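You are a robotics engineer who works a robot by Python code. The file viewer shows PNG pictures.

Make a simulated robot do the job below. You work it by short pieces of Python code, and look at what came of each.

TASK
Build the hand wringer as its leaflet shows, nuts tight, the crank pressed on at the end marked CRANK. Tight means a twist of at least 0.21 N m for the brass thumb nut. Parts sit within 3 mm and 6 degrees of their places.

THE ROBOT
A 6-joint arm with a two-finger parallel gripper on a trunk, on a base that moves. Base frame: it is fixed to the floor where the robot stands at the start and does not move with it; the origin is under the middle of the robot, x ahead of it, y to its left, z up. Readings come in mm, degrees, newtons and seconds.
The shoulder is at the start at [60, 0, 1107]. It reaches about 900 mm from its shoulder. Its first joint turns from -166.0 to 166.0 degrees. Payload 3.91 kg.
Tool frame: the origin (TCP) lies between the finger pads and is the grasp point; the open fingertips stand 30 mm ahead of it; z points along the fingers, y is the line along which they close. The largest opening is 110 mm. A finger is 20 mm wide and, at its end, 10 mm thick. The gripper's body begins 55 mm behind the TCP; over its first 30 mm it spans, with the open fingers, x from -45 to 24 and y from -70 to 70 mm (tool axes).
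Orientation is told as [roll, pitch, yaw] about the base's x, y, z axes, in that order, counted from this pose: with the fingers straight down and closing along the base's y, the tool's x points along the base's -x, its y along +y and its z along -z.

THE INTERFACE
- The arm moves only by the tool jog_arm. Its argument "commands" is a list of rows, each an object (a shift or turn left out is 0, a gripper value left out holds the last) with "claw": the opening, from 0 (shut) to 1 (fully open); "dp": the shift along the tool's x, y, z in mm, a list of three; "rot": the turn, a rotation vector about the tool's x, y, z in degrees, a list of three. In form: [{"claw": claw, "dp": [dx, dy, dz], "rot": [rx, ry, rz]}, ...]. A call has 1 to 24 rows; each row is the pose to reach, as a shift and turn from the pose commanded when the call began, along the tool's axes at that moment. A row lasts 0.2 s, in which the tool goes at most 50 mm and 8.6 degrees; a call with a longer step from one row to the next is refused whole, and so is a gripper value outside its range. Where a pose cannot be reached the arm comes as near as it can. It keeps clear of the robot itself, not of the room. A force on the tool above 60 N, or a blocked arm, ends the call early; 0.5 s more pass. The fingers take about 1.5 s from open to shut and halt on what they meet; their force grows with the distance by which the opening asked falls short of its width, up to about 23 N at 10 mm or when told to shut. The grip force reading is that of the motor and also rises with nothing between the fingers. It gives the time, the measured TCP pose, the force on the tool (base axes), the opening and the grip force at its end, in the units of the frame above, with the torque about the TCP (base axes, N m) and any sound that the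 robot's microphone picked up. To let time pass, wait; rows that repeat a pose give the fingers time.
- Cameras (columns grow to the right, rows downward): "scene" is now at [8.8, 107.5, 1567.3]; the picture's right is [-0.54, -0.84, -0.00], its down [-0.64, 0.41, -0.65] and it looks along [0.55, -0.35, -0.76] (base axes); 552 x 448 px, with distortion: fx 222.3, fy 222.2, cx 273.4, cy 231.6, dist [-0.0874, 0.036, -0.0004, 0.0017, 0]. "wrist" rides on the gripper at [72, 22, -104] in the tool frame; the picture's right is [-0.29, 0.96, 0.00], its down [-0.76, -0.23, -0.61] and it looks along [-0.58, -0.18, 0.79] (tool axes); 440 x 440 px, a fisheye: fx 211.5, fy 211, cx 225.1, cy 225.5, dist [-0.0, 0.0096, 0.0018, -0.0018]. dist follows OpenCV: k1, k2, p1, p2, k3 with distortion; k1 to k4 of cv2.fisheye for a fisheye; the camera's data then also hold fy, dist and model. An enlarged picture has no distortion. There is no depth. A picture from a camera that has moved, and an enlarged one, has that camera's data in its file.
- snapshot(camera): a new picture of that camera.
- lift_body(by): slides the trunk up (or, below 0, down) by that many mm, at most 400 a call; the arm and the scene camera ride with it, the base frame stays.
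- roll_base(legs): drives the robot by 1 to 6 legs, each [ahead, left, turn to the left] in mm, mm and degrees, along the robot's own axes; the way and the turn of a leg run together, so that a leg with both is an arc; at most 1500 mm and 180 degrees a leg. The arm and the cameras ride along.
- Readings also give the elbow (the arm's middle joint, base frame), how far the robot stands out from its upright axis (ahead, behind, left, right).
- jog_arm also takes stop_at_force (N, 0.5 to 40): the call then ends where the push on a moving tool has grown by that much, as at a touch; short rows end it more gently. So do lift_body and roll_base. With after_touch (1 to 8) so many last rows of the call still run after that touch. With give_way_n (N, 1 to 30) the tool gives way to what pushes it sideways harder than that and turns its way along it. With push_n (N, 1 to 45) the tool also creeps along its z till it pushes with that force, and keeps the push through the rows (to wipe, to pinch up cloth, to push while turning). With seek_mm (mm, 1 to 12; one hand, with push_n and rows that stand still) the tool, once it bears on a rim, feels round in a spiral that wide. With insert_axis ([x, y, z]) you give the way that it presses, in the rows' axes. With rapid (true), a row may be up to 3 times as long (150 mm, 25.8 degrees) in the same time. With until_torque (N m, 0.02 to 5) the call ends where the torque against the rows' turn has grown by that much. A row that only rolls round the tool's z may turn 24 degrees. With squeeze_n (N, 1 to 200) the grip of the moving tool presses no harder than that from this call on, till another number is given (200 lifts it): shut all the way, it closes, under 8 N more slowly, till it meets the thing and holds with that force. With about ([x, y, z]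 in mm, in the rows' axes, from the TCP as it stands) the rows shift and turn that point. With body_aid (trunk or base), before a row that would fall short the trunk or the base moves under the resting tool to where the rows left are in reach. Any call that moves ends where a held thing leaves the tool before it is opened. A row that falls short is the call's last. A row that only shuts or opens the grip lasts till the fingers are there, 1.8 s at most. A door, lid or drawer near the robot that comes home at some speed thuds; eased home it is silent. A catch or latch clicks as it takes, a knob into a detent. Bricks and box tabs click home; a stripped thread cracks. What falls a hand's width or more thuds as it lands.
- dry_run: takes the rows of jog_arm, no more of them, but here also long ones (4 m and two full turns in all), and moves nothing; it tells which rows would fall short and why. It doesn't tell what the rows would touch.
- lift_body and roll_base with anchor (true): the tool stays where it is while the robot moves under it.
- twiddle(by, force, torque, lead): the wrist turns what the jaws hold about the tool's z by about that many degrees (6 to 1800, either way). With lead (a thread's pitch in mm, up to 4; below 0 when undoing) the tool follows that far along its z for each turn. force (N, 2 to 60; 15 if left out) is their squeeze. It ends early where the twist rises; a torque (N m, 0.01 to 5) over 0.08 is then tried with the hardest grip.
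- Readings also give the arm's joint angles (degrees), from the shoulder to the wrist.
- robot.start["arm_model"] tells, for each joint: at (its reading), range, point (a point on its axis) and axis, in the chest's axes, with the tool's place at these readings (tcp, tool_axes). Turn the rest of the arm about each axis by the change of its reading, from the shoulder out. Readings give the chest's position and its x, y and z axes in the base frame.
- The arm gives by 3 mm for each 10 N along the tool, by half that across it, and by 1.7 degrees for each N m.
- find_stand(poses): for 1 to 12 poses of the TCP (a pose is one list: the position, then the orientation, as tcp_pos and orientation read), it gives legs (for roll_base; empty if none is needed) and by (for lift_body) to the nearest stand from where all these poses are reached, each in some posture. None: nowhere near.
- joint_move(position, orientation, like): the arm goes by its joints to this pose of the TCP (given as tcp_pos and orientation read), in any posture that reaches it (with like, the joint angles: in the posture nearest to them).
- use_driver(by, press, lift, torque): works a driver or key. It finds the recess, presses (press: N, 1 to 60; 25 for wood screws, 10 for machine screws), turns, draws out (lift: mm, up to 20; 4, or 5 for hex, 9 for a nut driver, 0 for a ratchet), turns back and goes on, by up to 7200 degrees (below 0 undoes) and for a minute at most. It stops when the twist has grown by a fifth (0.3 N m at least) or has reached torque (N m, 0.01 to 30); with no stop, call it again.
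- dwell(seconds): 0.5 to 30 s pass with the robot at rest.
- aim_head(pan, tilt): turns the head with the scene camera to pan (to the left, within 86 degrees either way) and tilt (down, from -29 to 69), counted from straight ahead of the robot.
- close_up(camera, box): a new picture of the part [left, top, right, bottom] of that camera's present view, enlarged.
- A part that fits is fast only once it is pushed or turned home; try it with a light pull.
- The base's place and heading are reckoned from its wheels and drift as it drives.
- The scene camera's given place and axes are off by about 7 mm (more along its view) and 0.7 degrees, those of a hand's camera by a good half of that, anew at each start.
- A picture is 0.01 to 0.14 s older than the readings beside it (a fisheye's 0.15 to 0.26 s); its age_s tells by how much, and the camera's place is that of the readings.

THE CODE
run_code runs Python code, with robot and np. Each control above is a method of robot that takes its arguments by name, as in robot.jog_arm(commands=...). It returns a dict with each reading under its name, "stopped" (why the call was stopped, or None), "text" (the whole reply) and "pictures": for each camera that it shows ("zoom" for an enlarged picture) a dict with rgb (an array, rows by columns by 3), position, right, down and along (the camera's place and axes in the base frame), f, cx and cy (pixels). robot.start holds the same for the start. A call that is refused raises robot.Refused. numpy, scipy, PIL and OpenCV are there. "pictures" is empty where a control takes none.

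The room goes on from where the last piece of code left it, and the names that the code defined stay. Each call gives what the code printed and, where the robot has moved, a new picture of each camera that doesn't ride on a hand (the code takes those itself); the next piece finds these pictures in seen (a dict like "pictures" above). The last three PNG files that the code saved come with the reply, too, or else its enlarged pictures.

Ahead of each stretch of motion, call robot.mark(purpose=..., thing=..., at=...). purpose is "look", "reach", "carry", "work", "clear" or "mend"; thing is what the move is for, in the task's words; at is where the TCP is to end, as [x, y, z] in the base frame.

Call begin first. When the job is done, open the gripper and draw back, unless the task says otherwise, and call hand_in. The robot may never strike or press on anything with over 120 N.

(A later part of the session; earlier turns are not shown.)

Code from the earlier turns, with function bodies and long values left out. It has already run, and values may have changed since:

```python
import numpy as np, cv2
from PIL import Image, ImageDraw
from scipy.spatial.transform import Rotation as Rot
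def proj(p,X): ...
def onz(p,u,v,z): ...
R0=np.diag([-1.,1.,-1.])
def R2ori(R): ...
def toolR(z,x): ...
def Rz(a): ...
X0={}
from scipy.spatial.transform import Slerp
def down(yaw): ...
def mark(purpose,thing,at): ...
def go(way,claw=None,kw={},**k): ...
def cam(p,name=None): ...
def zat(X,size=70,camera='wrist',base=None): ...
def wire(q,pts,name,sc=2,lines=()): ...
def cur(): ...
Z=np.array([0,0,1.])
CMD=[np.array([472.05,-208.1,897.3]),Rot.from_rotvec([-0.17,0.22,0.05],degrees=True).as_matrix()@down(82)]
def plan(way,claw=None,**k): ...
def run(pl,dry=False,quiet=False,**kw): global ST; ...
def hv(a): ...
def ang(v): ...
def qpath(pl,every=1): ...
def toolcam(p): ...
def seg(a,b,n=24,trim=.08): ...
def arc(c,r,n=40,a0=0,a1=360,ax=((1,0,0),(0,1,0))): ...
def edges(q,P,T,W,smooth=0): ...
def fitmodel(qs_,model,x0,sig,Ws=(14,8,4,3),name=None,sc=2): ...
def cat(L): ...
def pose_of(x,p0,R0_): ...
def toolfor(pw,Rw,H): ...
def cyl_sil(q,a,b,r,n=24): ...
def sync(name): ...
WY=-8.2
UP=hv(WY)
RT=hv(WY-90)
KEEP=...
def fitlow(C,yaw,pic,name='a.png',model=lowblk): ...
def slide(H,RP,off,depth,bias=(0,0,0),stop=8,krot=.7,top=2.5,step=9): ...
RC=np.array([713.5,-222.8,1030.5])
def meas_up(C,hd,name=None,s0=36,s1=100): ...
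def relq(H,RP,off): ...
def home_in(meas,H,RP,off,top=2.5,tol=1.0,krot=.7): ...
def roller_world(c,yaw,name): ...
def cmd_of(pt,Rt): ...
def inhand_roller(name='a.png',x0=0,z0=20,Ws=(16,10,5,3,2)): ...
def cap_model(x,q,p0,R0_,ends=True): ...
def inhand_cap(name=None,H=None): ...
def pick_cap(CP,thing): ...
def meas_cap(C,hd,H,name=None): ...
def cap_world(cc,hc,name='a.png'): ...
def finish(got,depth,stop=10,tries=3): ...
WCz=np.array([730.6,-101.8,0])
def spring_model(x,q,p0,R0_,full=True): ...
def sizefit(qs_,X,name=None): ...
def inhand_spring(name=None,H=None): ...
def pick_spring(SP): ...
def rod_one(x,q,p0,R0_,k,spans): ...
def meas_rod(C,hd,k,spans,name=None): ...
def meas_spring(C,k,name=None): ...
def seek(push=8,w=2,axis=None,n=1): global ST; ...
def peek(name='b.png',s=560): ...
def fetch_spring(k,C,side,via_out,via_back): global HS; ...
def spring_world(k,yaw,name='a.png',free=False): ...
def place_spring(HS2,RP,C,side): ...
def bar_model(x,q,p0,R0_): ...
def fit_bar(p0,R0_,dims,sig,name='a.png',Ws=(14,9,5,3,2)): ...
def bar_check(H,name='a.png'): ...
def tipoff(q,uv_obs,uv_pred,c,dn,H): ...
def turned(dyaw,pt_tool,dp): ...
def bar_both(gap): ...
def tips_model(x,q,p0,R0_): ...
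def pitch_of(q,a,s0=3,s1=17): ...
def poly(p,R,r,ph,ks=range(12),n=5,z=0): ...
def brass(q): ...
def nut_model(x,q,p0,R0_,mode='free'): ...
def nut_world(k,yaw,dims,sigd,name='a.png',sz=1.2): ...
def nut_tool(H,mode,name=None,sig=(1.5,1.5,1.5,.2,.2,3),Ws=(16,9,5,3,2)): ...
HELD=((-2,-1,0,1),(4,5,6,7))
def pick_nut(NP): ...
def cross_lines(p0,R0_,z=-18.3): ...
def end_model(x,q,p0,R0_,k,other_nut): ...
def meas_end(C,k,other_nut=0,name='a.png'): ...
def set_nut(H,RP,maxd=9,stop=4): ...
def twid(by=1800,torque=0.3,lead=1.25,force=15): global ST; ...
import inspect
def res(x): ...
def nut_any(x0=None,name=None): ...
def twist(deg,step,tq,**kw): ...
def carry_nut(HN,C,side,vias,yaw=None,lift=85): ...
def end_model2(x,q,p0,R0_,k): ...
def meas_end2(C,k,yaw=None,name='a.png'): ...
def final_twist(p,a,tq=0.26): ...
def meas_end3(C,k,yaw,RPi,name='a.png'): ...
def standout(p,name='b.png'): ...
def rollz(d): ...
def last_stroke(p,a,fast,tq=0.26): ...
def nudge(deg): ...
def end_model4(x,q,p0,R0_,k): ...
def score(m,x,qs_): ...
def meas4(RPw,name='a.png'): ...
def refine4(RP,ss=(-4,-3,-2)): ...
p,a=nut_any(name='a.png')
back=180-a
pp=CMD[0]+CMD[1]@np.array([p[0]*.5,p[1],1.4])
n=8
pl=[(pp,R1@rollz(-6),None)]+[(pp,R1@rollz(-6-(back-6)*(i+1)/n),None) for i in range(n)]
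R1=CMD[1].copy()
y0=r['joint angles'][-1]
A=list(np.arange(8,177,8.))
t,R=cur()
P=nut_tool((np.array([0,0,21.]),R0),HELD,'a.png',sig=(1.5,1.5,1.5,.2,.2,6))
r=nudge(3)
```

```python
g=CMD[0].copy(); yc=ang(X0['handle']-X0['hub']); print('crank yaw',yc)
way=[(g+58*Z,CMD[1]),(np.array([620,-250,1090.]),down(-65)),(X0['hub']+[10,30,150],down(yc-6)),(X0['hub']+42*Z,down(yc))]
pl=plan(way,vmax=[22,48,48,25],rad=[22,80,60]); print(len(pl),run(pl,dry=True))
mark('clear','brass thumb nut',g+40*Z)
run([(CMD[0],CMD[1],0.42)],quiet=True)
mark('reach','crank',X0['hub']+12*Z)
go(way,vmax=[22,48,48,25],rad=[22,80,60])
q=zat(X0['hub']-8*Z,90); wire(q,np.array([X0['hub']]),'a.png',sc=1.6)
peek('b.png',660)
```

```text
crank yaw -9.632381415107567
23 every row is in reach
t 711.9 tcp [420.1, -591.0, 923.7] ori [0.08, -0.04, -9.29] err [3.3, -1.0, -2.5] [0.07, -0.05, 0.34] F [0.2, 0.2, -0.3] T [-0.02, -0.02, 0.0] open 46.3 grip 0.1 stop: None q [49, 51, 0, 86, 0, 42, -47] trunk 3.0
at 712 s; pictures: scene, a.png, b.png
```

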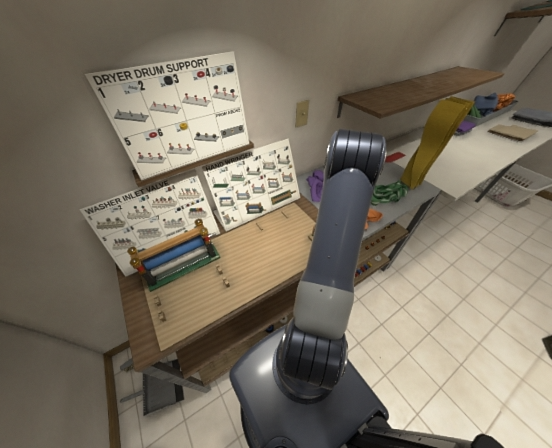

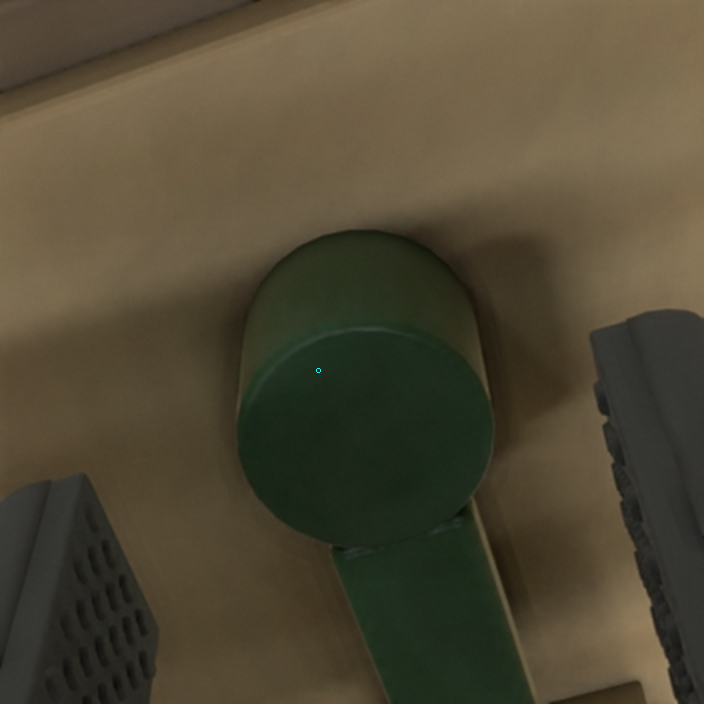

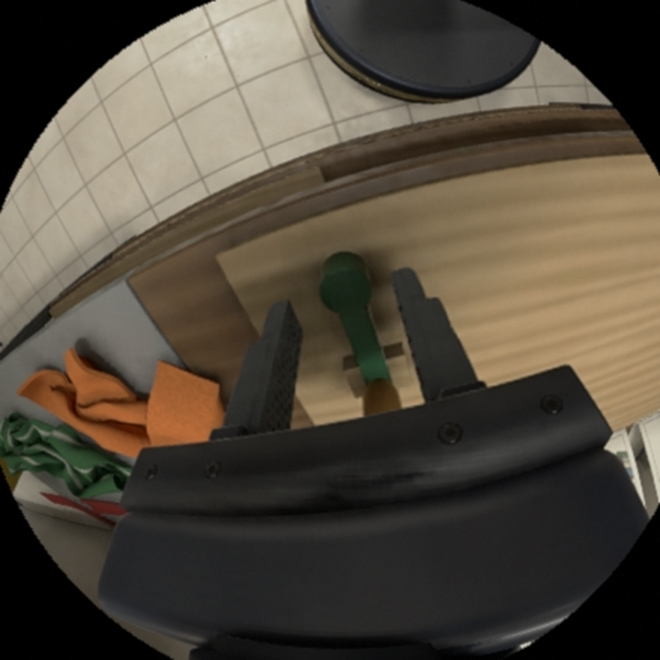

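```python
def crank_model(x,q,p0,R0_,mode='free'):
    p,R=pose_of(x,p0,R0_); r,h,w,za=x[6:10]; ax=(R[:,0],R[:,1]); W=lambda a,b,c:p+R@[a,b,c]
    v=R.T@(np.array(q['position'])-p); av=np.degrees(np.arctan2(v[1],v[0]))
    E=[arc(p-.15*R[:,2],r-.15,24,av-70,av+70,ax=ax),arc(p-h*R[:,2],r,24,av-62,av+62,ax=ax)]
    if mode=='free':
        E+=[arc(p-.3*R[:,2],r,12,42,av%360-95,ax=ax),arc(p-.3*R[:,2],r,12,av%360+95,318,ax=ax)]+cyl_sil(q,W(0,0,-2),W(0,0,-h+2),r,10)
    s=np.sign(v[1]); E+=[seg(W(14,-s*w,za-.3),W(55,-s*w,za-.3),24),seg(W(14,s*(w-.4),za),W(55,s*(w-.4),za),24)]
    return cat(E)
t,R=cur(); q0=toolcam(zat(X0['hub']+[20,-3,-6],110)); wire(q0,[],'b.png',sc=2)
qa=toolcam(zat(X0['hub']+[3,2,-8],74))
c=np.array([366,438])/1.6; pw=onz(cam(q) if False else q,c,884) if False else None
p0=R.T@(X0['hub']+[7,2.5,0]-t); R0_=R.T@Rz(yc)
x,sd,e,fr=fitmodel([qa,q0],lambda x,q:crank_model(x,q,p0,R0_),[0]*6+[12,22,7,-.3],[4,4,.5,.15,.15,3,1,2,1,.3],Ws=(24,14,8,5,3,2),name='a.png')
CP=pose_of(x,p0,R0_); print(x.round(2).tolist(),sd.round(2).tolist(),e,fr); print(t+R@CP[0],ang((R@CP[1])[:,0]),CP[0])
```

```text
[-3.01, -3.23, 0.01, -0.02, 0.02, 2.14, 12.94, 21.72, 7.96, -0.44] [0.27, 0.07, 0.5, 0.11, 0.14, 0.12, 0.05, 0.2, 0.05, 0.28] 0.19450252740136076 1.0
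[ 420.3 -590.2  884.2] -7.490770595614121 [-0.1  0.8 39.5]
at 712 s; pictures: b.png, a.png
```

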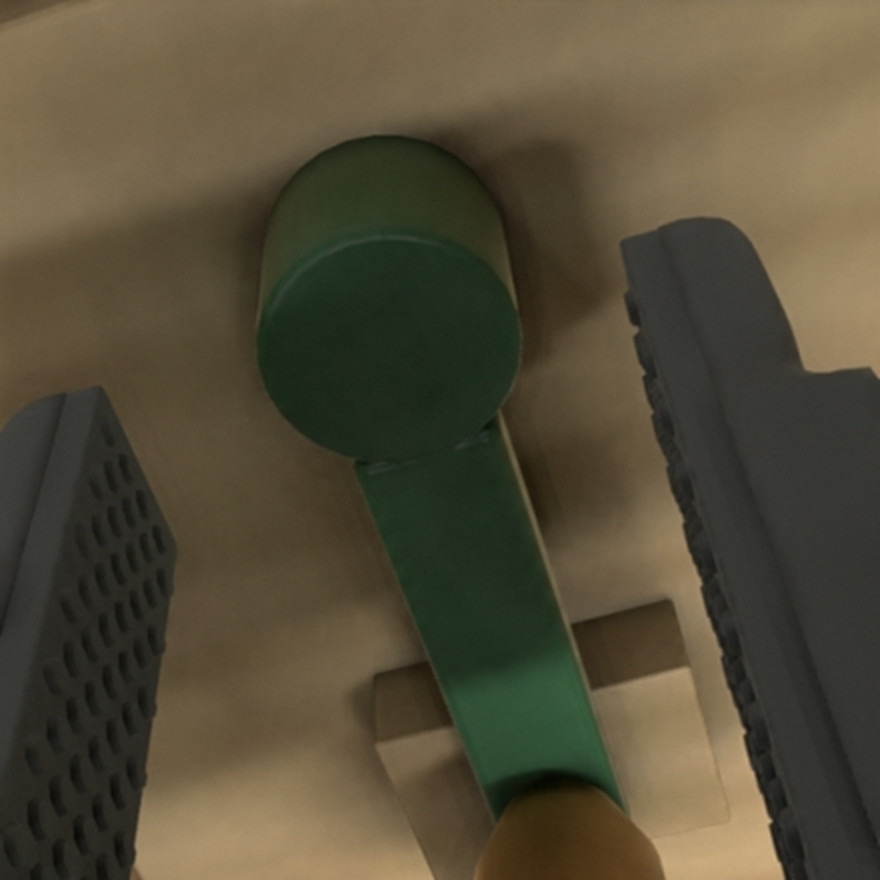

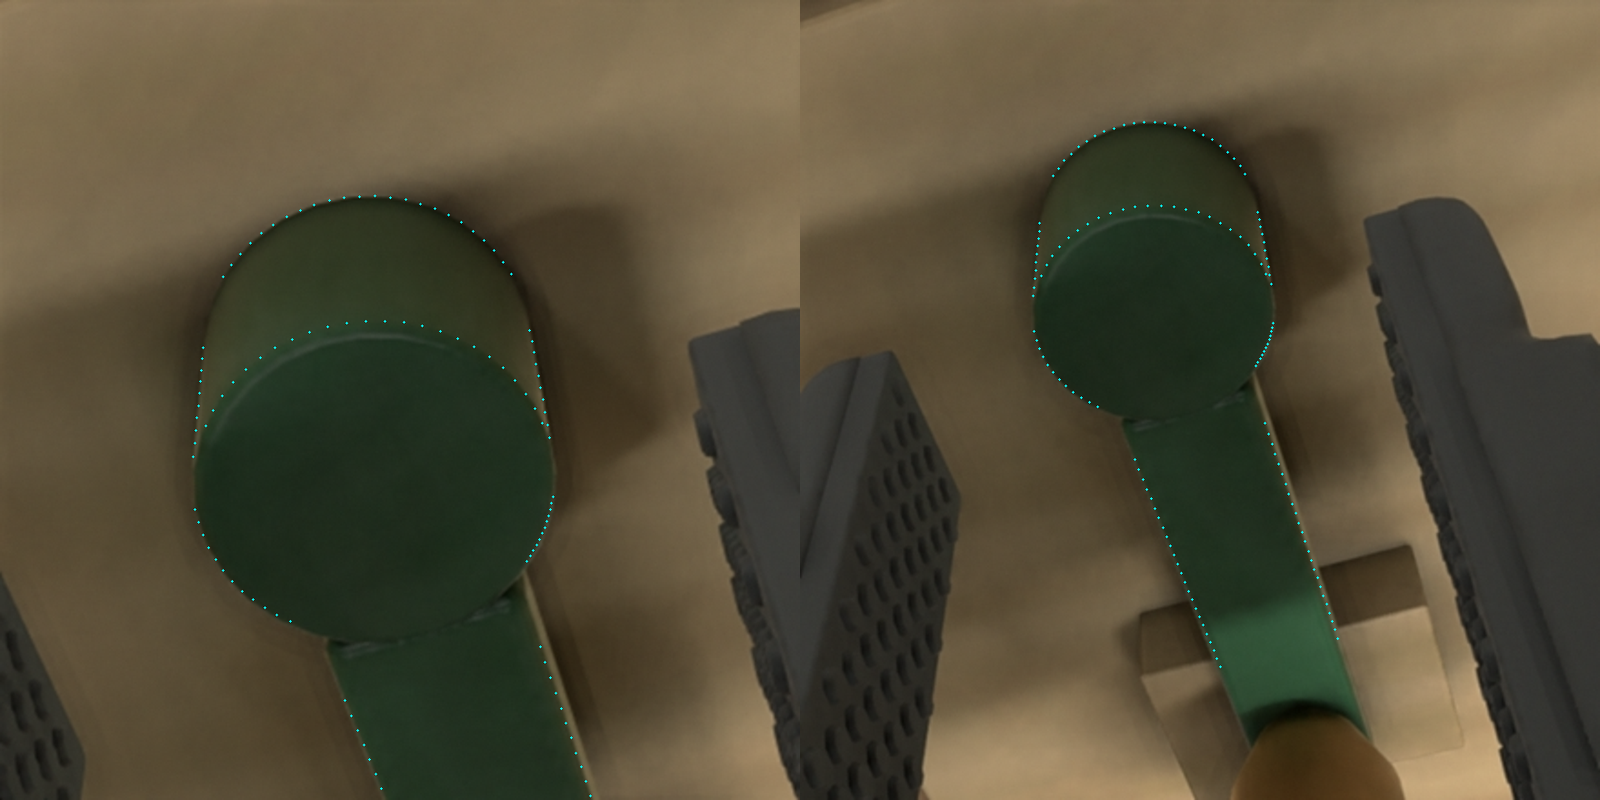

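```python
def crank_model(x,q,p0,R0_,mode='free'):
    p,R=pose_of(x,p0,R0_); r,h,w,za=x[6:10]; ax=(R[:,0],R[:,1]); W=lambda a,b,c:p+R@[a,b,c]
    v=R.T@(np.array(q['position'])-p); av=np.degrees(np.arctan2(v[1],v[0]))%360
    E=[arc(p-h*R[:,2],r,24,av-55,av+55,ax=ax)]
    if mode=='free': E+=[arc(p-.3*R[:,2],r,14,42,av-95,ax=ax),arc(p-.3*R[:,2],r,8,av+95,318,ax=ax)]+cyl_sil(q,W(0,0,-2),W(0,0,-h+2),r,10)
    else: E+=[arc(p-.3*R[:,2],r,8,42,62,ax=ax),arc(p-.3*R[:,2],r,6,300,318,ax=ax)]
    s=np.sign(v[1]); L=50 if mode=='free' else 36; E+=[seg(W(14,-s*w,za-.3),W(L,-s*w,za-.3),24),seg(W(14,s*(w-.4),za),W(L,s*(w-.4),za),24)]
    return cat(E)
p0,R0_=CP
x,sd,e,fr=fitmodel([qa,q0],lambda x,q:crank_model(x,q,p0,R0_),[0]*6+[13,22,8,-.3],[2,2,2,.15,.15,3,.02,2,.05,.2],Ws=(5,3,2),name='a.png')
CP=pose_of(x,p0,R0_); print(x.round(2).tolist(),sd.round(2).tolist(),e,fr); print(t+R@CP[0],ang((R@CP[1])[:,0]),CP[0]); CD=list(x[6:])
Hc=(np.array([0,0,12.]),R0)
tg=cmd_of(*toolfor(CP[0],R.T@Rz(ang((R@CP[1])[:,0])),Hc)); print(tg[0],R2ori(tg[1]))
run(plan([tg],vmax=10))
def crank_tool(H,mode,name='b.png',sig=(2,2,2,.2,.2,2),Ws=(14,8,5,3,2),sd_=(.02,.3,.05,.1)):
    p0,R0_=H; t,R=cur(); qs=[toolcam(zat(t+R@(p0+R0_@[2,0,-9]),80)),toolcam(zat(t+R@(p0+R0_@[20,0,-4]),120))]
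    x,sd,e,fr=fitmodel(qs,lambda x,q:crank_model(x,q,p0,R0_,mode),[0]*6+CD,list(sig)+list(sd_),Ws=Ws,name=name)
    P=pose_of(x,p0,R0_); print('crank in tool',P[0].round(2).tolist(),Rot.from_matrix(R0.T@P[1]).as_rotvec(degrees=True).round(2).tolist(),x[6:].round(2).tolist(),sd[:6].round(2).tolist(),round(e,2),round(fr,2)); return P
P=crank_tool(Hc,'free')
```

```text
[0.2, -0.07, -0.66, 0.01, -0.02, -0.0, 13.0, 21.43, 8.0, -0.35] [0.2, 0.06, 0.32, 0.13, 0.15, 0.12, 0.02, 0.28, 0.03, 0.19] 0.18378464046546839 1.0
[ 420.5 -590.3  883.6] -7.492745421642957 [-0.3  0.7 40.2]
[ 417.2 -589.3  898. ] [-0.1  0.  -7.8]
t 713.3 tcp [420.6, -590.1, 894.9] ori [-0.01, -0.1, -7.63] err [3.4, -0.8, -3.1] [0.04, -0.15, 0.2] F [0.0, -0.2, 0.0] T [0.0, 0.02, 0.0] open 46.3 grip 0.1 stop: None q [48, 55, 0, 86, 0, 39, -49] trunk 3.0
crank in tool [1.28, -1.6, 11.33] [-0.17, 0.11, 0.16] [13.0, 21.78, 7.96, -0.39] [0.18, 0.06, 0.24, 0.15, 0.19, 0.1] 0.21 1.0
at 713 s; pictures: scene, a.png, b.png
```

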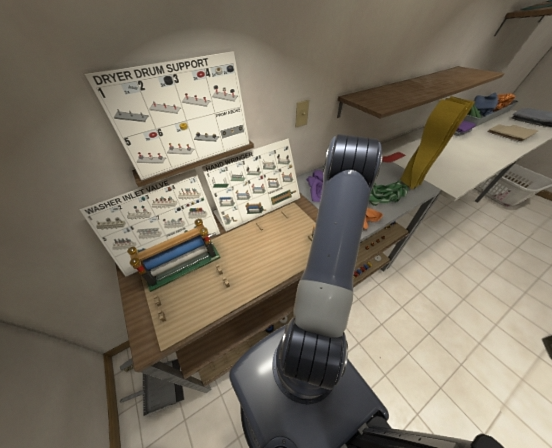

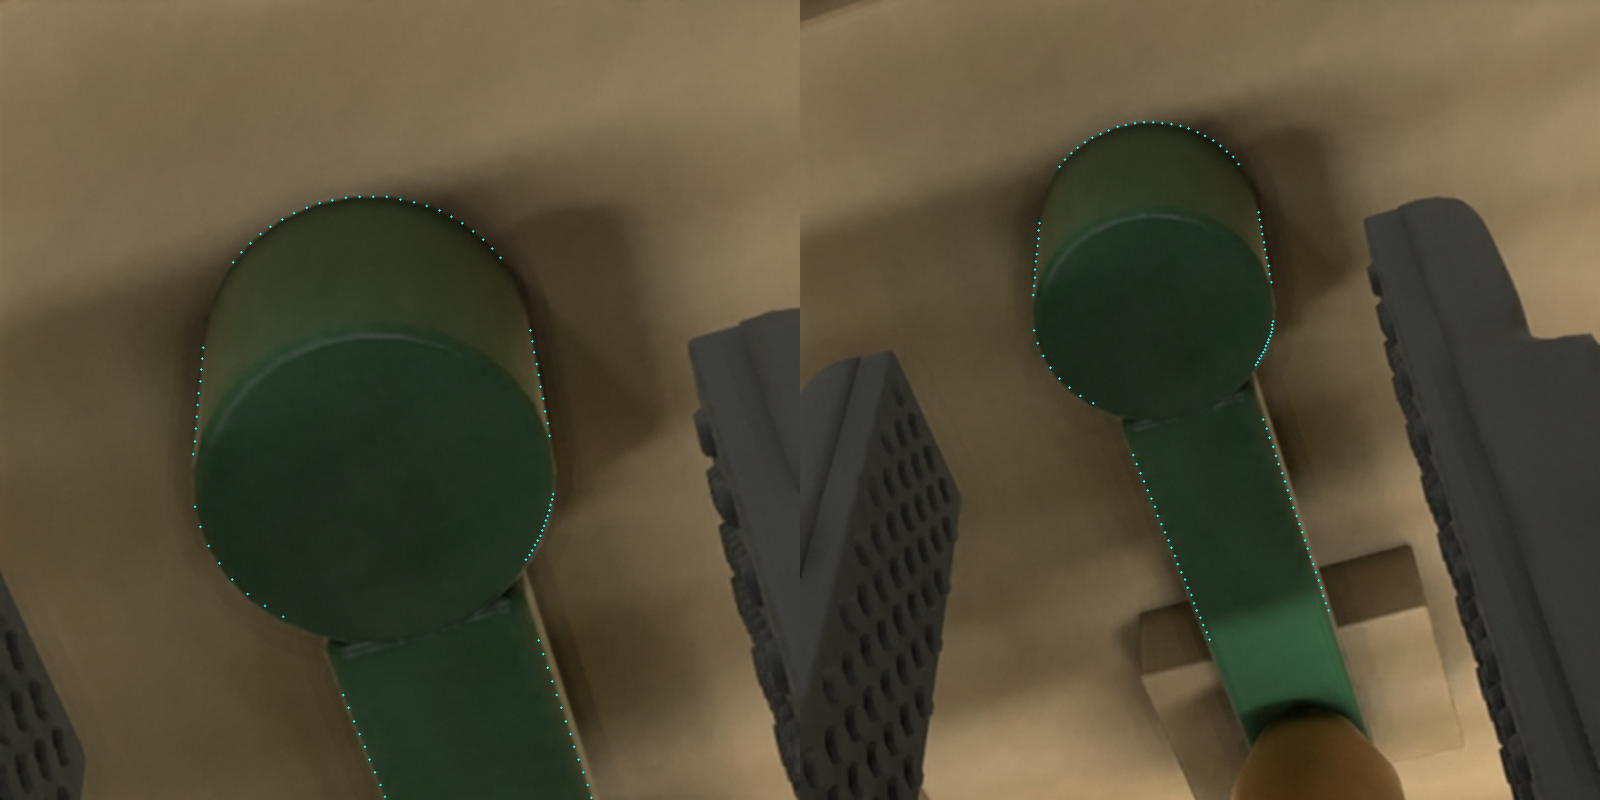

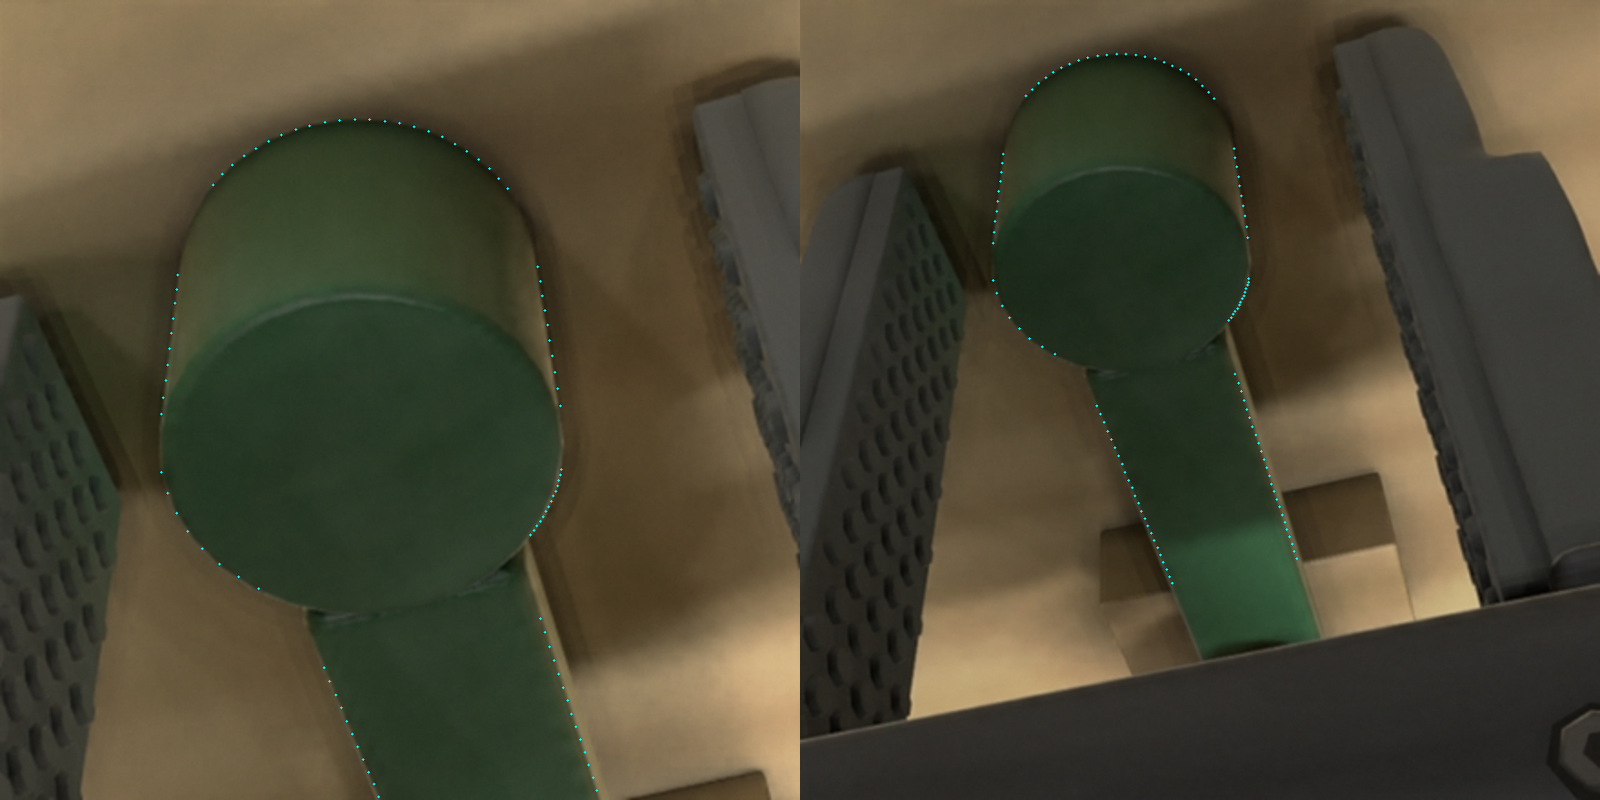

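```python
pp=CMD[0]+CMD[1]@np.array([1.0,-1.5,0])
r=run([(pp,CMD[1],None),(pp,CMD[1],0.0)]); assert 22<r['opening']<28
CD[1]=21.8
HC=crank_tool(Hc,'held')
Rc=toolR(-RT,Z); g=CMD[0].copy()
SH=WCz+163.5*RT+956.5*Z
pre=SH+(33.3+12)*RT
sl=Slerp([0,1],Rot.from_matrix([CMD[1],Rc]))
way=[(g+70*Z,CMD[1]),(np.array([560,-470,1030.]),sl(.5).as_matrix()),(pre+45*RT+22*Z,Rc),(pre,Rc)]
pl=plan(way,vmax=[18,40,40,14],rad=[35,80,30]); print(run(pl,dry=True)); qq=qpath(pl); print(qq.round(0))
low=[(p+Rr@np.array([-81,0,z]))[2] for p,Rr,c in pl for z in (-46,18)]; print(np.round(low))
```

```text
t 714.2 tcp [418.7, -592.7, 895.7] ori [0.15, -0.06, -7.72] err [2.7, -2.0, -2.3] [0.21, -0.13, 0.11] F [1.1, 0.2, 2.2] T [-0.03, 0.04, 0.0] open 25.9 grip 23.4 stop: None q [49, 55, 0, 86, 0, 39, -49] trunk 3.0
crank in tool [0.07, 0.16, 11.94] [-0.13, 0.06, -0.52] [13.0, 21.9, 7.96, -0.39] [0.27, 0.08, 0.34, 0.18, 0.19, 0.13] 0.19 1.0
would fall short: row 15, 16, 17 (row 15: joint 5 at its end (1 is at the shoulder); short by 21.0 mm and 8.0 degrees; another posture of the arm reaches the last pose; with body_aid the robot looks for a place from which the rows are in reach)
rows 25 max step [2.3 3.1 4.9 6.8 9.  6.9] min [ 23.9  46.6  37.9  -0.1  40.3 -49. ] max [ 49.3  86.7  86.9  74.5 115.   50.2] err 8.1
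[[ 416. -591.  908.   49.   53.   87.   -0.   40.  -49.    0.]
 [ 416. -591.  925.   49.   51.   87.   -0.   42.  -49.    0.]
 [ 417. -590.  943.   49.   49.   87.   -0.   44.  -49.    0.]
 [ 421. -586.  960.   48.   47.   87.   -0.   46.  -48.    0.]
 [ 432. -577.  973.   47.   47.   83.   -0.   55.  -43.    0.]
 [ 449. -563.  982.   45.   49.   78.    1.   64.  -37.    0.]
 [ 466. -549.  990.   42.   51.   74.    3.   73.  -31.    0.]
 [ 484. -534.  997.   41.   53.   69.    5.   81.  -26.    0.]
 [ 502. -519. 1005.   39.   56.   64.    8.   88.  -20.    0.]
 [ 519. -504. 1011.   38.   59.   59.   12.   95.  -14.    0.]
 [ 537. -489. 1016.   37.   62.   55.   16.  102.   -8.    0.]
 [ 555. -474. 1018.   36.   65.   51.   20.  107.   -2.    0.]
 [ 571. -460. 1018.   35.   68.   47.   26.  111.    5.    0.]
 [ 588. -446. 1016.   34.   71.   44.   32.  114.   12.    0.]
 [ 604. -431. 1012.   33.   73.   43.   38.  115.   19.    4.]
 [ 621. -417. 1007.   32.   75.   42.   44.  115.   25.    8.]
 [ 637. -403. 1000.   31.   78.   41.   51.  115.   31.    8.]
 [ 654. -388.  994.   30.   81.   40.   57.  115.   38.    5.]
 [ 670. -374.  988.   29.   84.   38.   64.  115.   44.    0.]
 [ 685. -359.  981.   28.   86.   39.   70.  113.   49.    0.]
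 [ 693. -346.  975.   27.   86.   40.   73.  111.   50.    0.]
 [ 697. -334.  969.   26.   87.   41.   74.  110.   50.    0.]
 [ 699. -322.  963.   25.   87.   42.   74.  109.   48.    0.]
 [ 700. -313.  959.   24.   87.   43.   74.  108.   48.    0.]
 [ 701. -308.  956.   24.   87.   43.   74.  108.   47.    0.]]
[ 954.  890.  971.  907.  989.  925. 1006.  942. 1014.  950. 1015.  953.
 1015.  954. 1014.  955. 1013.  957. 1010.  957. 1005.  956.  997.  953.
  988.  949.  977.  943.  965.  936.  951.  928.  937.  920.  925.  912.
  913.  906.  902.  900.  894.  894.  888.  888.  882.  882.  878.  878.
  876.  876.]
at 714 s; pictures: scene, b.png
```

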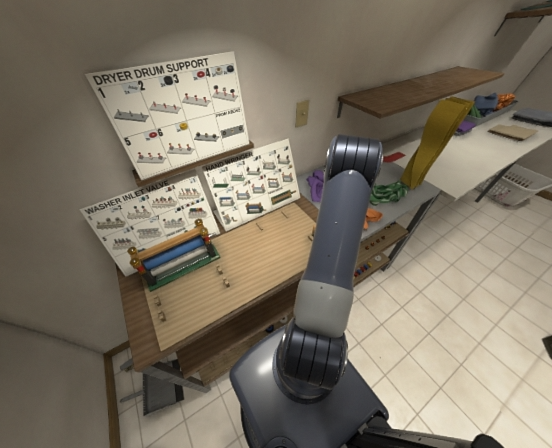

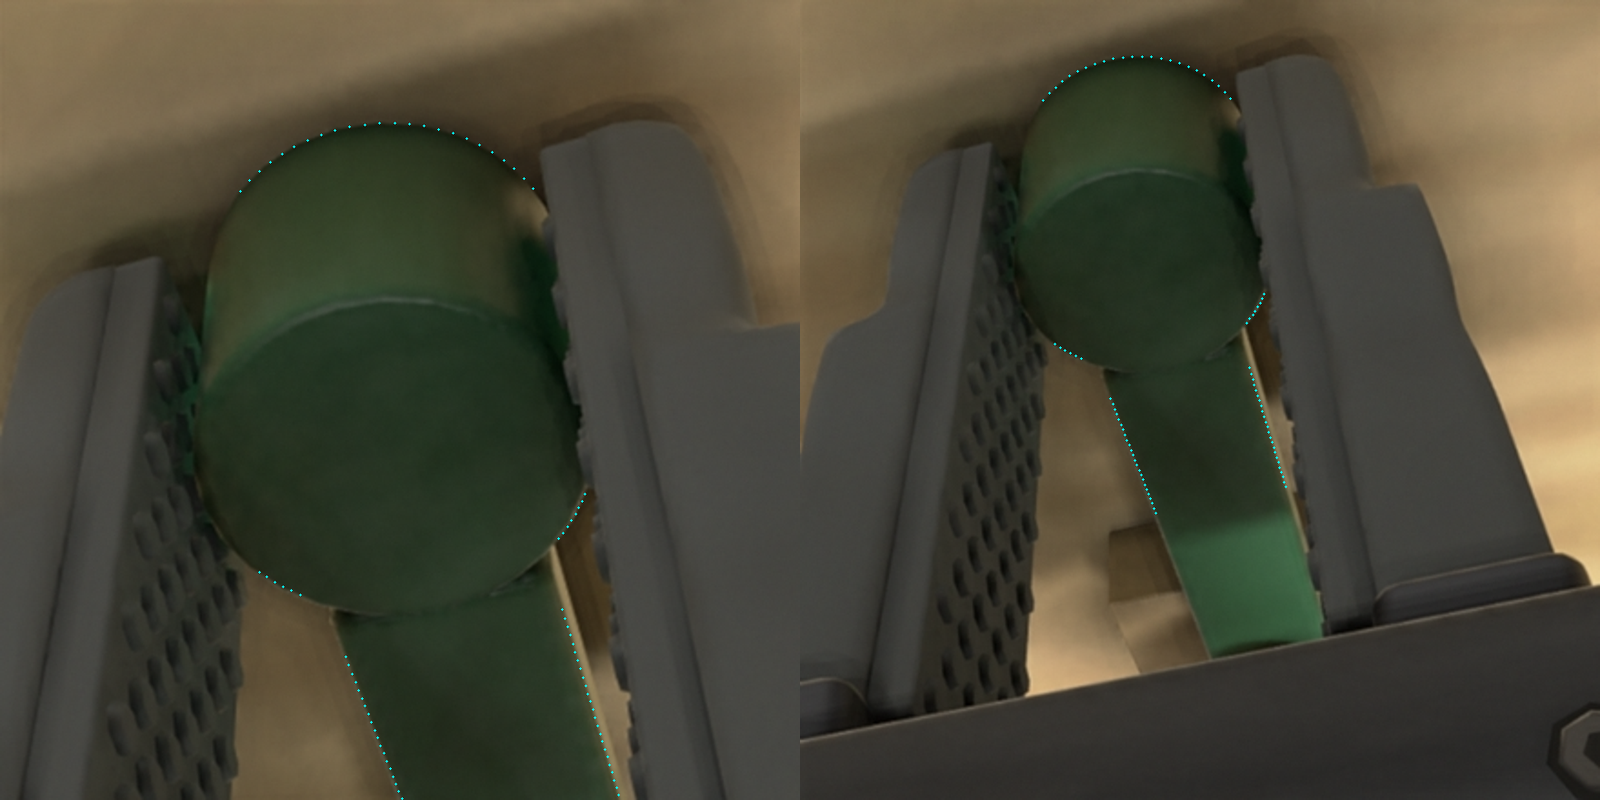

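```python
import io,contextlib
res=[]
for head in (20,40,60):
  for tilt in (35,45,55):
    for yw in (10,25,40):
        Rm=Rot.from_rotvec(np.radians(tilt)*np.cross(-Z,hv(head))).as_matrix()@down(yw)
        way=[(g+70*Z,CMD[1]),(np.array([570,-460,1010.]),Rm),(pre+32*RT+16*Z,Rc),(pre,Rc)]
        pl=plan(way,vmax=[18,40,40,14],rad=[35,80,24])
        with contextlib.redirect_stdout(io.StringIO()): qq=qpath(pl)
        res.append((len(pl),round(qq[:,7].max(),1),head,tilt,yw,round(qq[:,-1].max(),1)))
print(sorted(res,key=lambda r:(r[1]>112,r[0],r[1]))[:8])
```

```text
[(31, np.float64(111.3), 40, 35, 10, np.float64(0.0)), (31, np.float64(111.5), 60, 45, 10, np.float64(0.0)), (33, np.float64(110.6), 40, 45, 10, np.float64(0.0)), (33, np.float64(110.9), 20, 35, 10, np.float64(0.0)), (33, np.float64(110.9), 60, 55, 10, np.float64(0.0)), (34, np.float64(110.5), 20, 45, 10, np.float64(0.0)), (35, np.float64(110.4), 40, 55, 10, np.float64(0.0)), (35, np.float64(111.5), 60, 55, 25, np.float64(0.0))]
at 714 s; pictures: none, as the robot has not moved
```

```python
Rm=Rot.from_rotvec(np.radians(35)*np.cross(-Z,hv(40))).as_matrix()@down(10)
way=[(g+70*Z,CMD[1]),(np.array([570,-460,1010.]),Rm),(pre+32*RT+16*Z,Rc),(pre,Rc)]
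mark('carry','crank',SH+16*RT)
r=go(way,vmax=[18,40,40,14],rad=[35,80,24])
peek('a.png',880)
HC2=crank_tool(HC,'held',sig=(1.5,1,1.5,1,3,2))
```

```text
t 721.9 tcp [702.6, -307.0, 953.6] ori [98.55, 89.91, 0.76] err [1.8, 1.5, -2.9] [0.0, -0.09, 0.41] F [-0.1, 0.0, -1.7] T [-0.02, 0.02, -0.03] open 25.8 grip 23.0 stop: None q [23, 87, 0, 43, 75, 108, 48] trunk 3.0
crank in tool [0.25, 0.08, 11.27] [0.23, 0.56, -0.42] [13.0, 21.85, 8.01, -0.36] [0.4, 0.11, 0.39, 0.38, 0.88, 0.21] 0.29 1.0
at 722 s; pictures: scene, a.png, b.png
```

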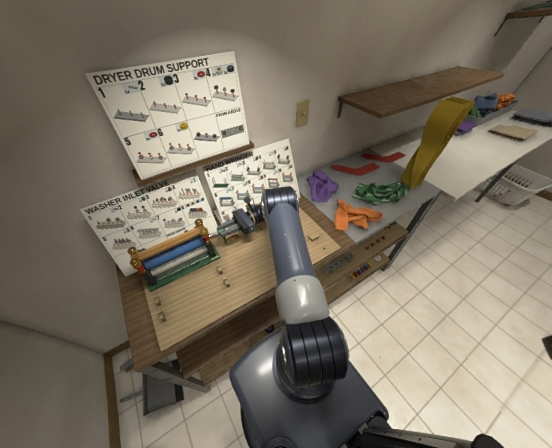

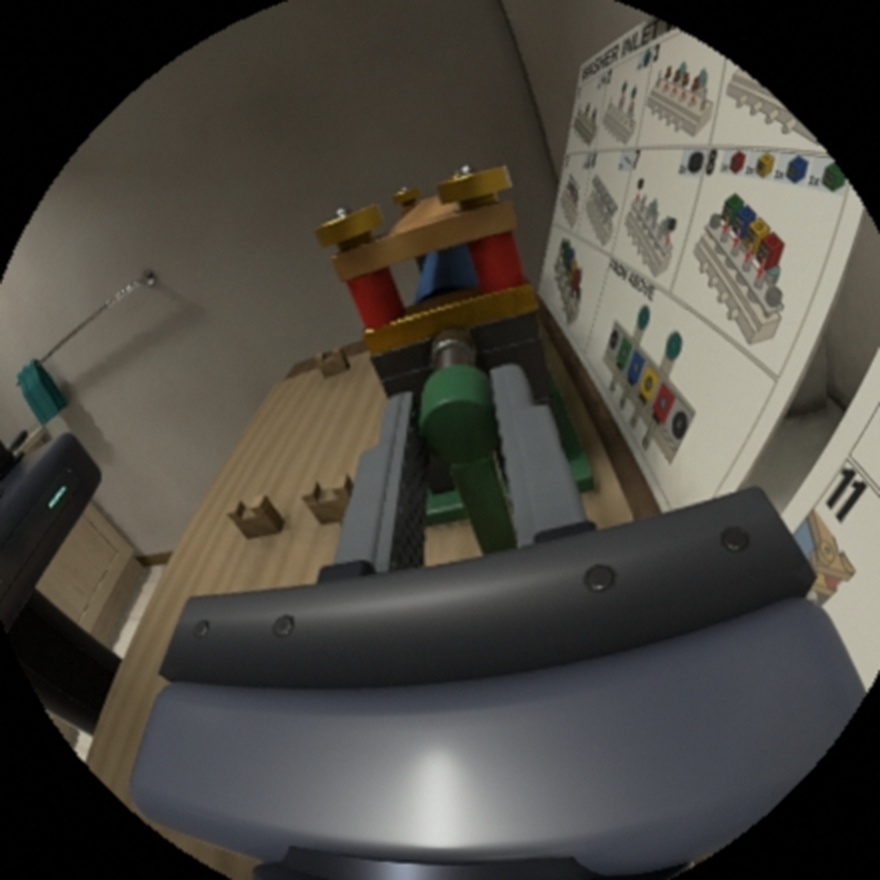

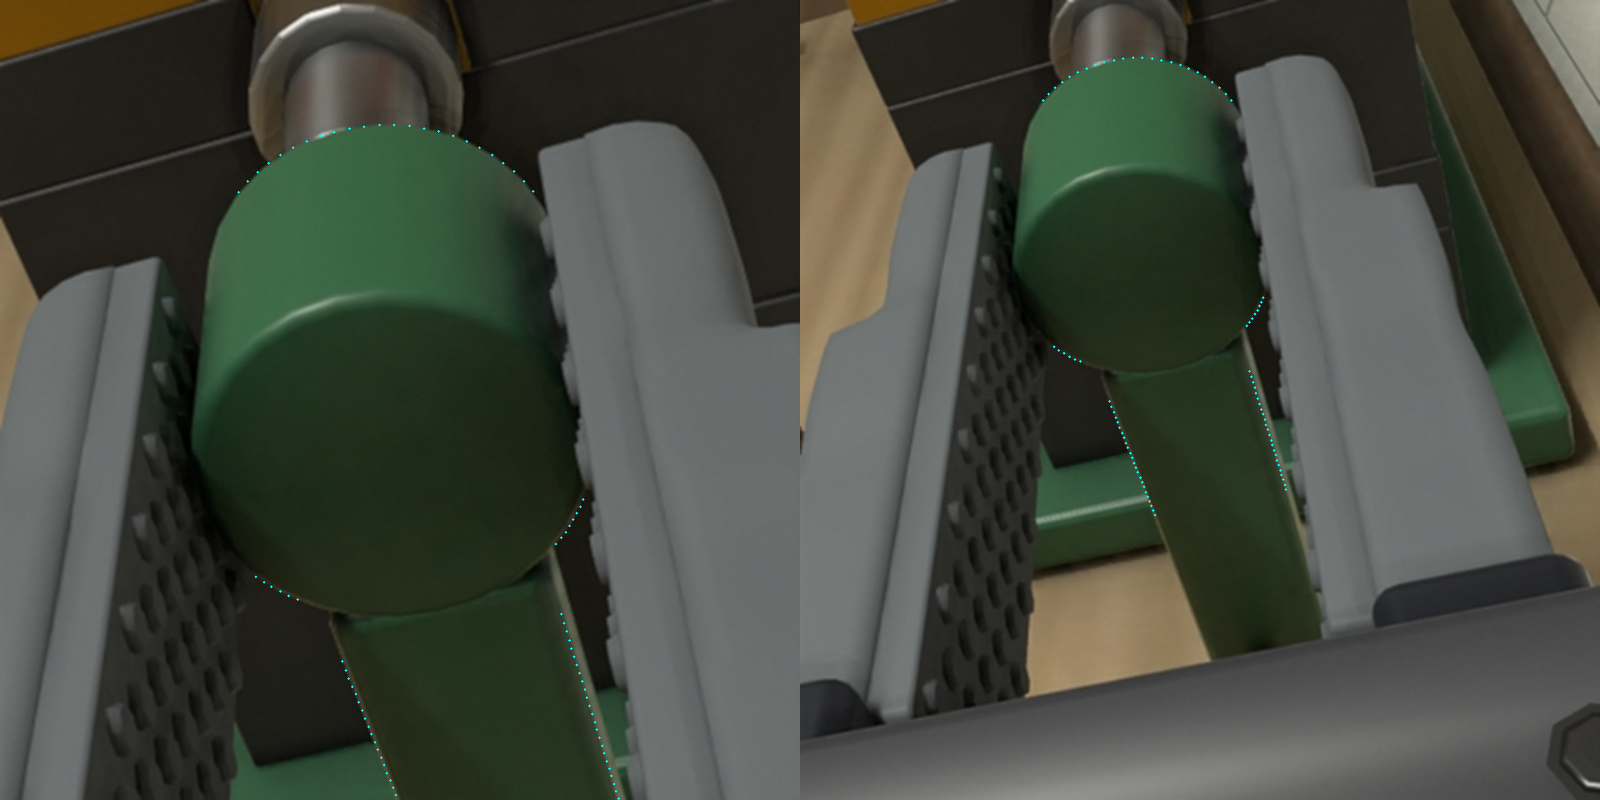

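```python
t,R=cur()
qe=toolcam(zat(RC+15*RT-38*Z,130)); qc=toolcam(zat(SH-18*RT+4*Z,40))
RW=np.array([RT,UP,Z]).T; print(np.linalg.det(RW))
def side_model(x,q,p0,R0_,parts='all'):
    p,R=pose_of(x,p0,R0_); cy,cz,cx,rc,rs=x[6:11]; W=lambda a,b,c:p+R@[a,b,c]; E=[]
    if parts=='all' and q['f']<QF:
        bx=10.6; by=.7
        E+=[seg(W(bx,by-36,-18.3-.2),W(bx,by-22-10,-18.3-.2),4),seg(W(bx,by-10,-18.4),W(bx,by+10,-18.4),16),seg(W(bx,by-37,-30.1),W(bx,by+37,-30.1),40)]
        E+=[seg(W(bx,by-37.85,-19),W(bx,by-37.85,-29.5),12),seg(W(bx,by+37.85,-19),W(bx,by+37.85,-29.5),12)]
        for j in (-1,1):
            c=W(0,j*27.05,-4.05); Rn=R@Rz(6.6-(WY-90)); v=Rn.T@(np.array(q['position'])-c); k0=int(round(np.degrees(np.arctan2(v[1],v[0]))/30))
            E+=poly(c,Rn,14.97,0,range(k0-2,k0+3),4,-.2)+poly(c,Rn,14.97,0,range(k0-1,k0+2),4,-8.5)
            av=np.degrees(np.arctan2(v[1],v[0])); Vs=[c+Rn@[14.97*np.cos(np.radians(15+30*k)),14.97*np.sin(np.radians(15+30*k)),0] for k in range(12)]
            u=[proj(q,V)[0]*.96-proj(q,V)[1]*.28 for V in Vs]
            for k in (np.argmin(u),np.argmax(u)): E.append(seg(Vs[k]-.8*R[:,2],Vs[k]-7.8*R[:,2],8))
    c=W(cx,cy,cz); ax=(R[:,1],R[:,2])
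    E+=[arc(c,rs,16,30,150,ax=ax)]+cyl_sil(q,c+5*R[:,0],c+10*R[:,0],rs,10)
    E+=cyl_sil(q,c-2*R[:,0],c-10*R[:,0],rc,10)+[arc(c-.7*R[:,0],rc,5,-15,8,ax=ax),arc(c-.7*R[:,0],rc,5,175,205,ax=ax)]
    return cat(E)
QF=(qe['f']+qc['f'])/2
p0=R.T@(RC-t); R0_=R.T@RW; x0=np.r_[np.zeros(6),0,-74,23.5,9,6]
for q,nm in((qe,'a.png'),(qc,'b.png')): wire(q,side_model(x0,q,p0,R0_)[0],nm,sc=2.2)
```

```text
1.0
at 722 s; pictures: a.png, b.png
```

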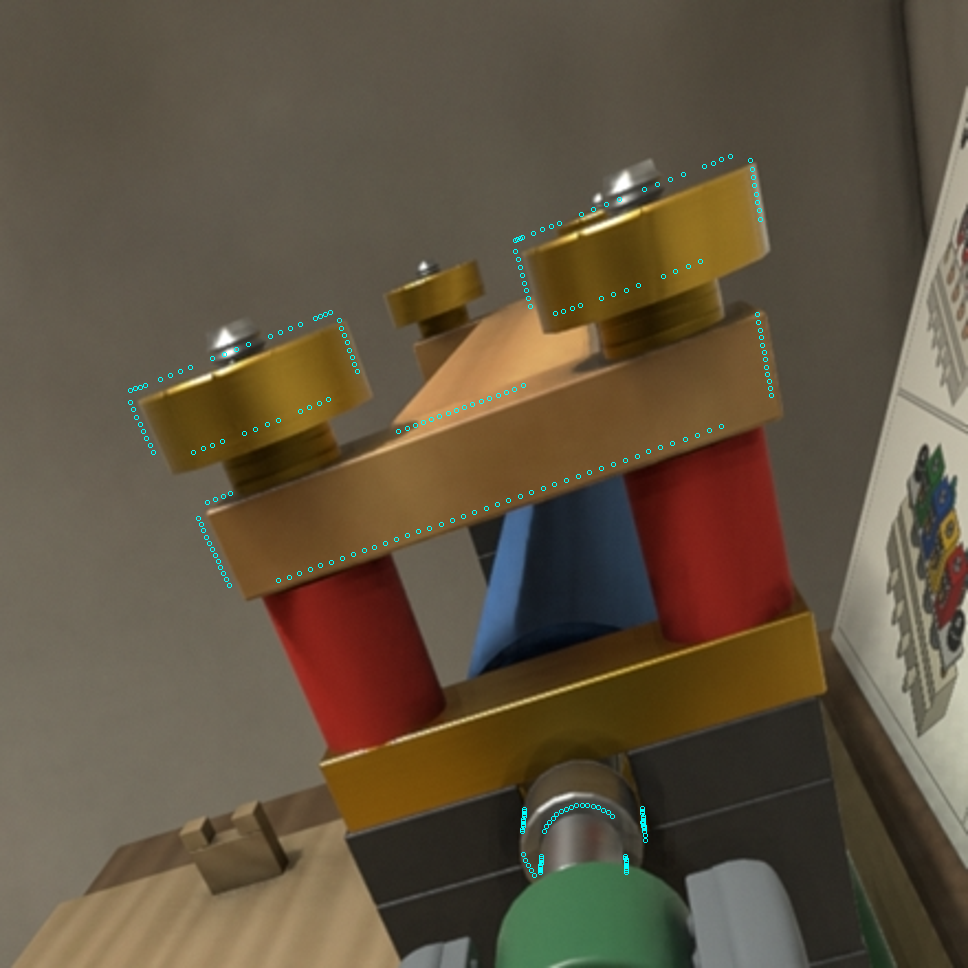

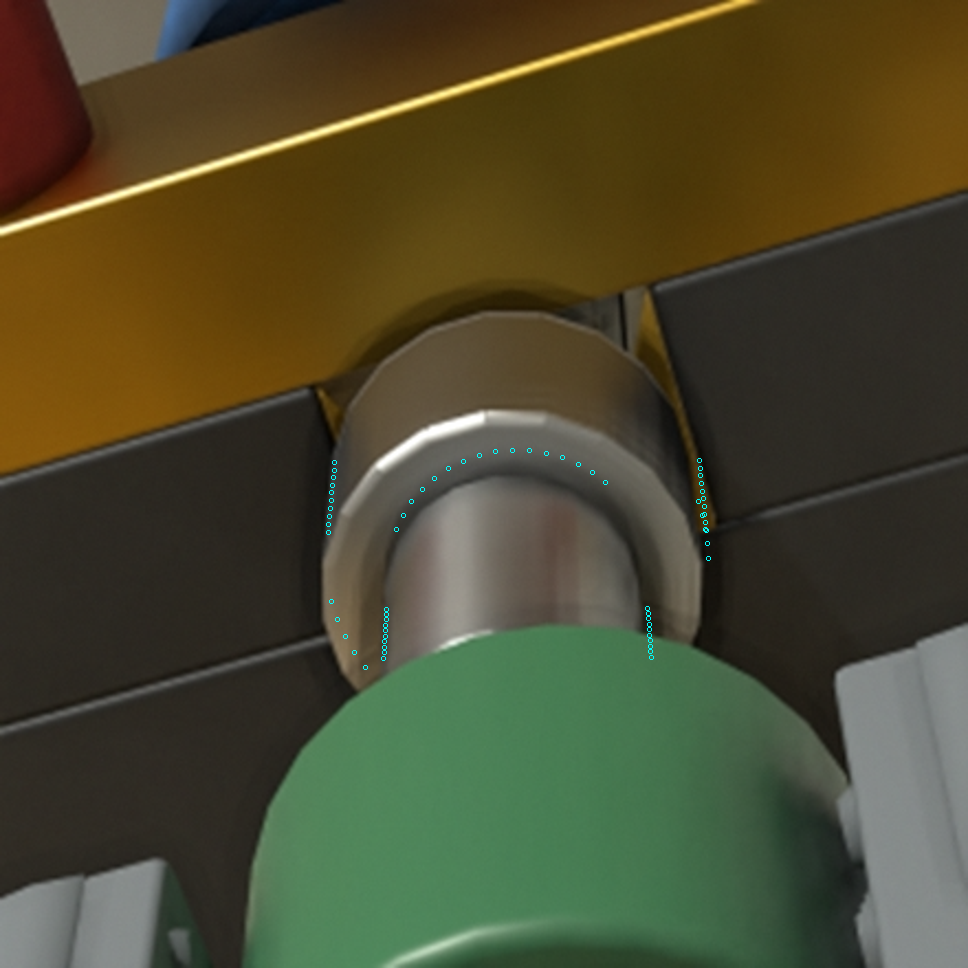

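```python
def side_model(x,q,p0,R0_):
    p,R=pose_of(x,p0,R0_); cy,cz,cx,rc,rs,hh,cl,bt=x[6:14]; W=lambda a,b,c:p+R@[a,b,c]; E=[]
    if q['f']<QF:
        bx=10.7; by=x[14]
        E+=[seg(W(bx,by-36,-18.3-bt),W(bx,by+36,-18.3-bt),30),seg(W(bx,by-37,-18.4),W(bx,by-35,-18.4),3)]
        E+=[seg(W(bx,by-37.85,-19),W(bx,by-37.85,-29.5),12),seg(W(bx,by+37.85,-19),W(bx,by+37.85,-29.5),12)]
        for j in (-1,1):
            c=W(0,j*27.05,-4.05); Rn=R@Rz(6.6-(WY-90)); v=Rn.T@(np.array(q['position'])-c); k0=int(round(np.degrees(np.arctan2(v[1],v[0]))/30))
            E+=poly(c,Rn,14.97,0,range(k0-2,k0+3),4,-.2)+poly(c,Rn,14.97,0,range(k0-1,k0+2),4,-hh)
            Vs=[c+Rn@[14.97*np.cos(np.radians(15+30*k)),14.97*np.sin(np.radians(15+30*k)),0] for k in range(12)]
            u=[(R.T@(V-np.array(q['position'])))[1]/-(R.T@(V-np.array(q['position'])))[0] for V in Vs]
            for k in (np.argmin(u),np.argmax(u)): E.append(seg(Vs[k]-.8*R[:,2],Vs[k]-7.8*R[:,2],8))
    else:
        c=W(cx,cy,cz); ax=(R[:,1],R[:,2])
        E+=[arc(c,rs,16,20,140,ax=ax)]+cyl_sil(q,c+1*R[:,0],c+5*R[:,0],rs,10)
        E+=cyl_sil(q,c-2*R[:,0],c-10*R[:,0],rc,10)+[arc(c-.8*R[:,0],rc,20,-15,190,ax=ax),arc(c-cl*R[:,0],rc,14,30,125,ax=ax)]
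    return cat(E)
x0=np.r_[0,.8,-1,0,0,0,0,-74,23.5,9,6,9.5,11.5,11.8,.7]
sig=[3,3,3,.4,.4,.4,1,1,1.2,.1,.1,1,1,.4,.5]
x,sd,e,fr=fitmodel([qe,qc],lambda x,q:side_model(x,q,p0,R0_),x0,sig,Ws=(12,8,5,3,2),name='a.png')
print(x.round(2).tolist(),'\n',sd.round(2).tolist(),e,fr)
pw,Rw=pose_of(x,p0,R0_); COL=pw+Rw@[x[8],x[6],x[7]]; print('collar face in tool',COL.round(2).tolist(),'axis',(-Rw[:,0]).round(4).tolist(),'world',t+R@COL)
print('wringer up in tool',Rw[:,2].round(4).tolist())
sz=robot.close_up(camera='scene',box=[190,205,250,255])['pictures']['zoom']; Image.fromarray(sz['rgb']).resize((900,int(900*sz['rgb'].shape[0]/sz['rgb'].shape[1]))).save('b.png')
```

```text
[-1.1, 0.81, -1.25, -0.16, 0.0, 0.17, -1.38, -74.15, 24.28, 9.05, 5.98, 9.31, 12.92, 11.95, 1.05] 
 [0.3, 0.08, 0.08, 0.08, 0.32, 0.22, 0.18, 0.4, 0.88, 0.05, 0.04, 0.08, 0.23, 0.09, 0.11] 0.19496479289761437 0.9753086419753086
collar face in tool [1.49, -1.48, 61.72] axis [-0.0002, 0.0042, 1.0] world [ 709.5 -245.6  955.1]
wringer up in tool [1.0, 0.0042, 0.0001]
at 722 s; pictures: a.png, b.png
```

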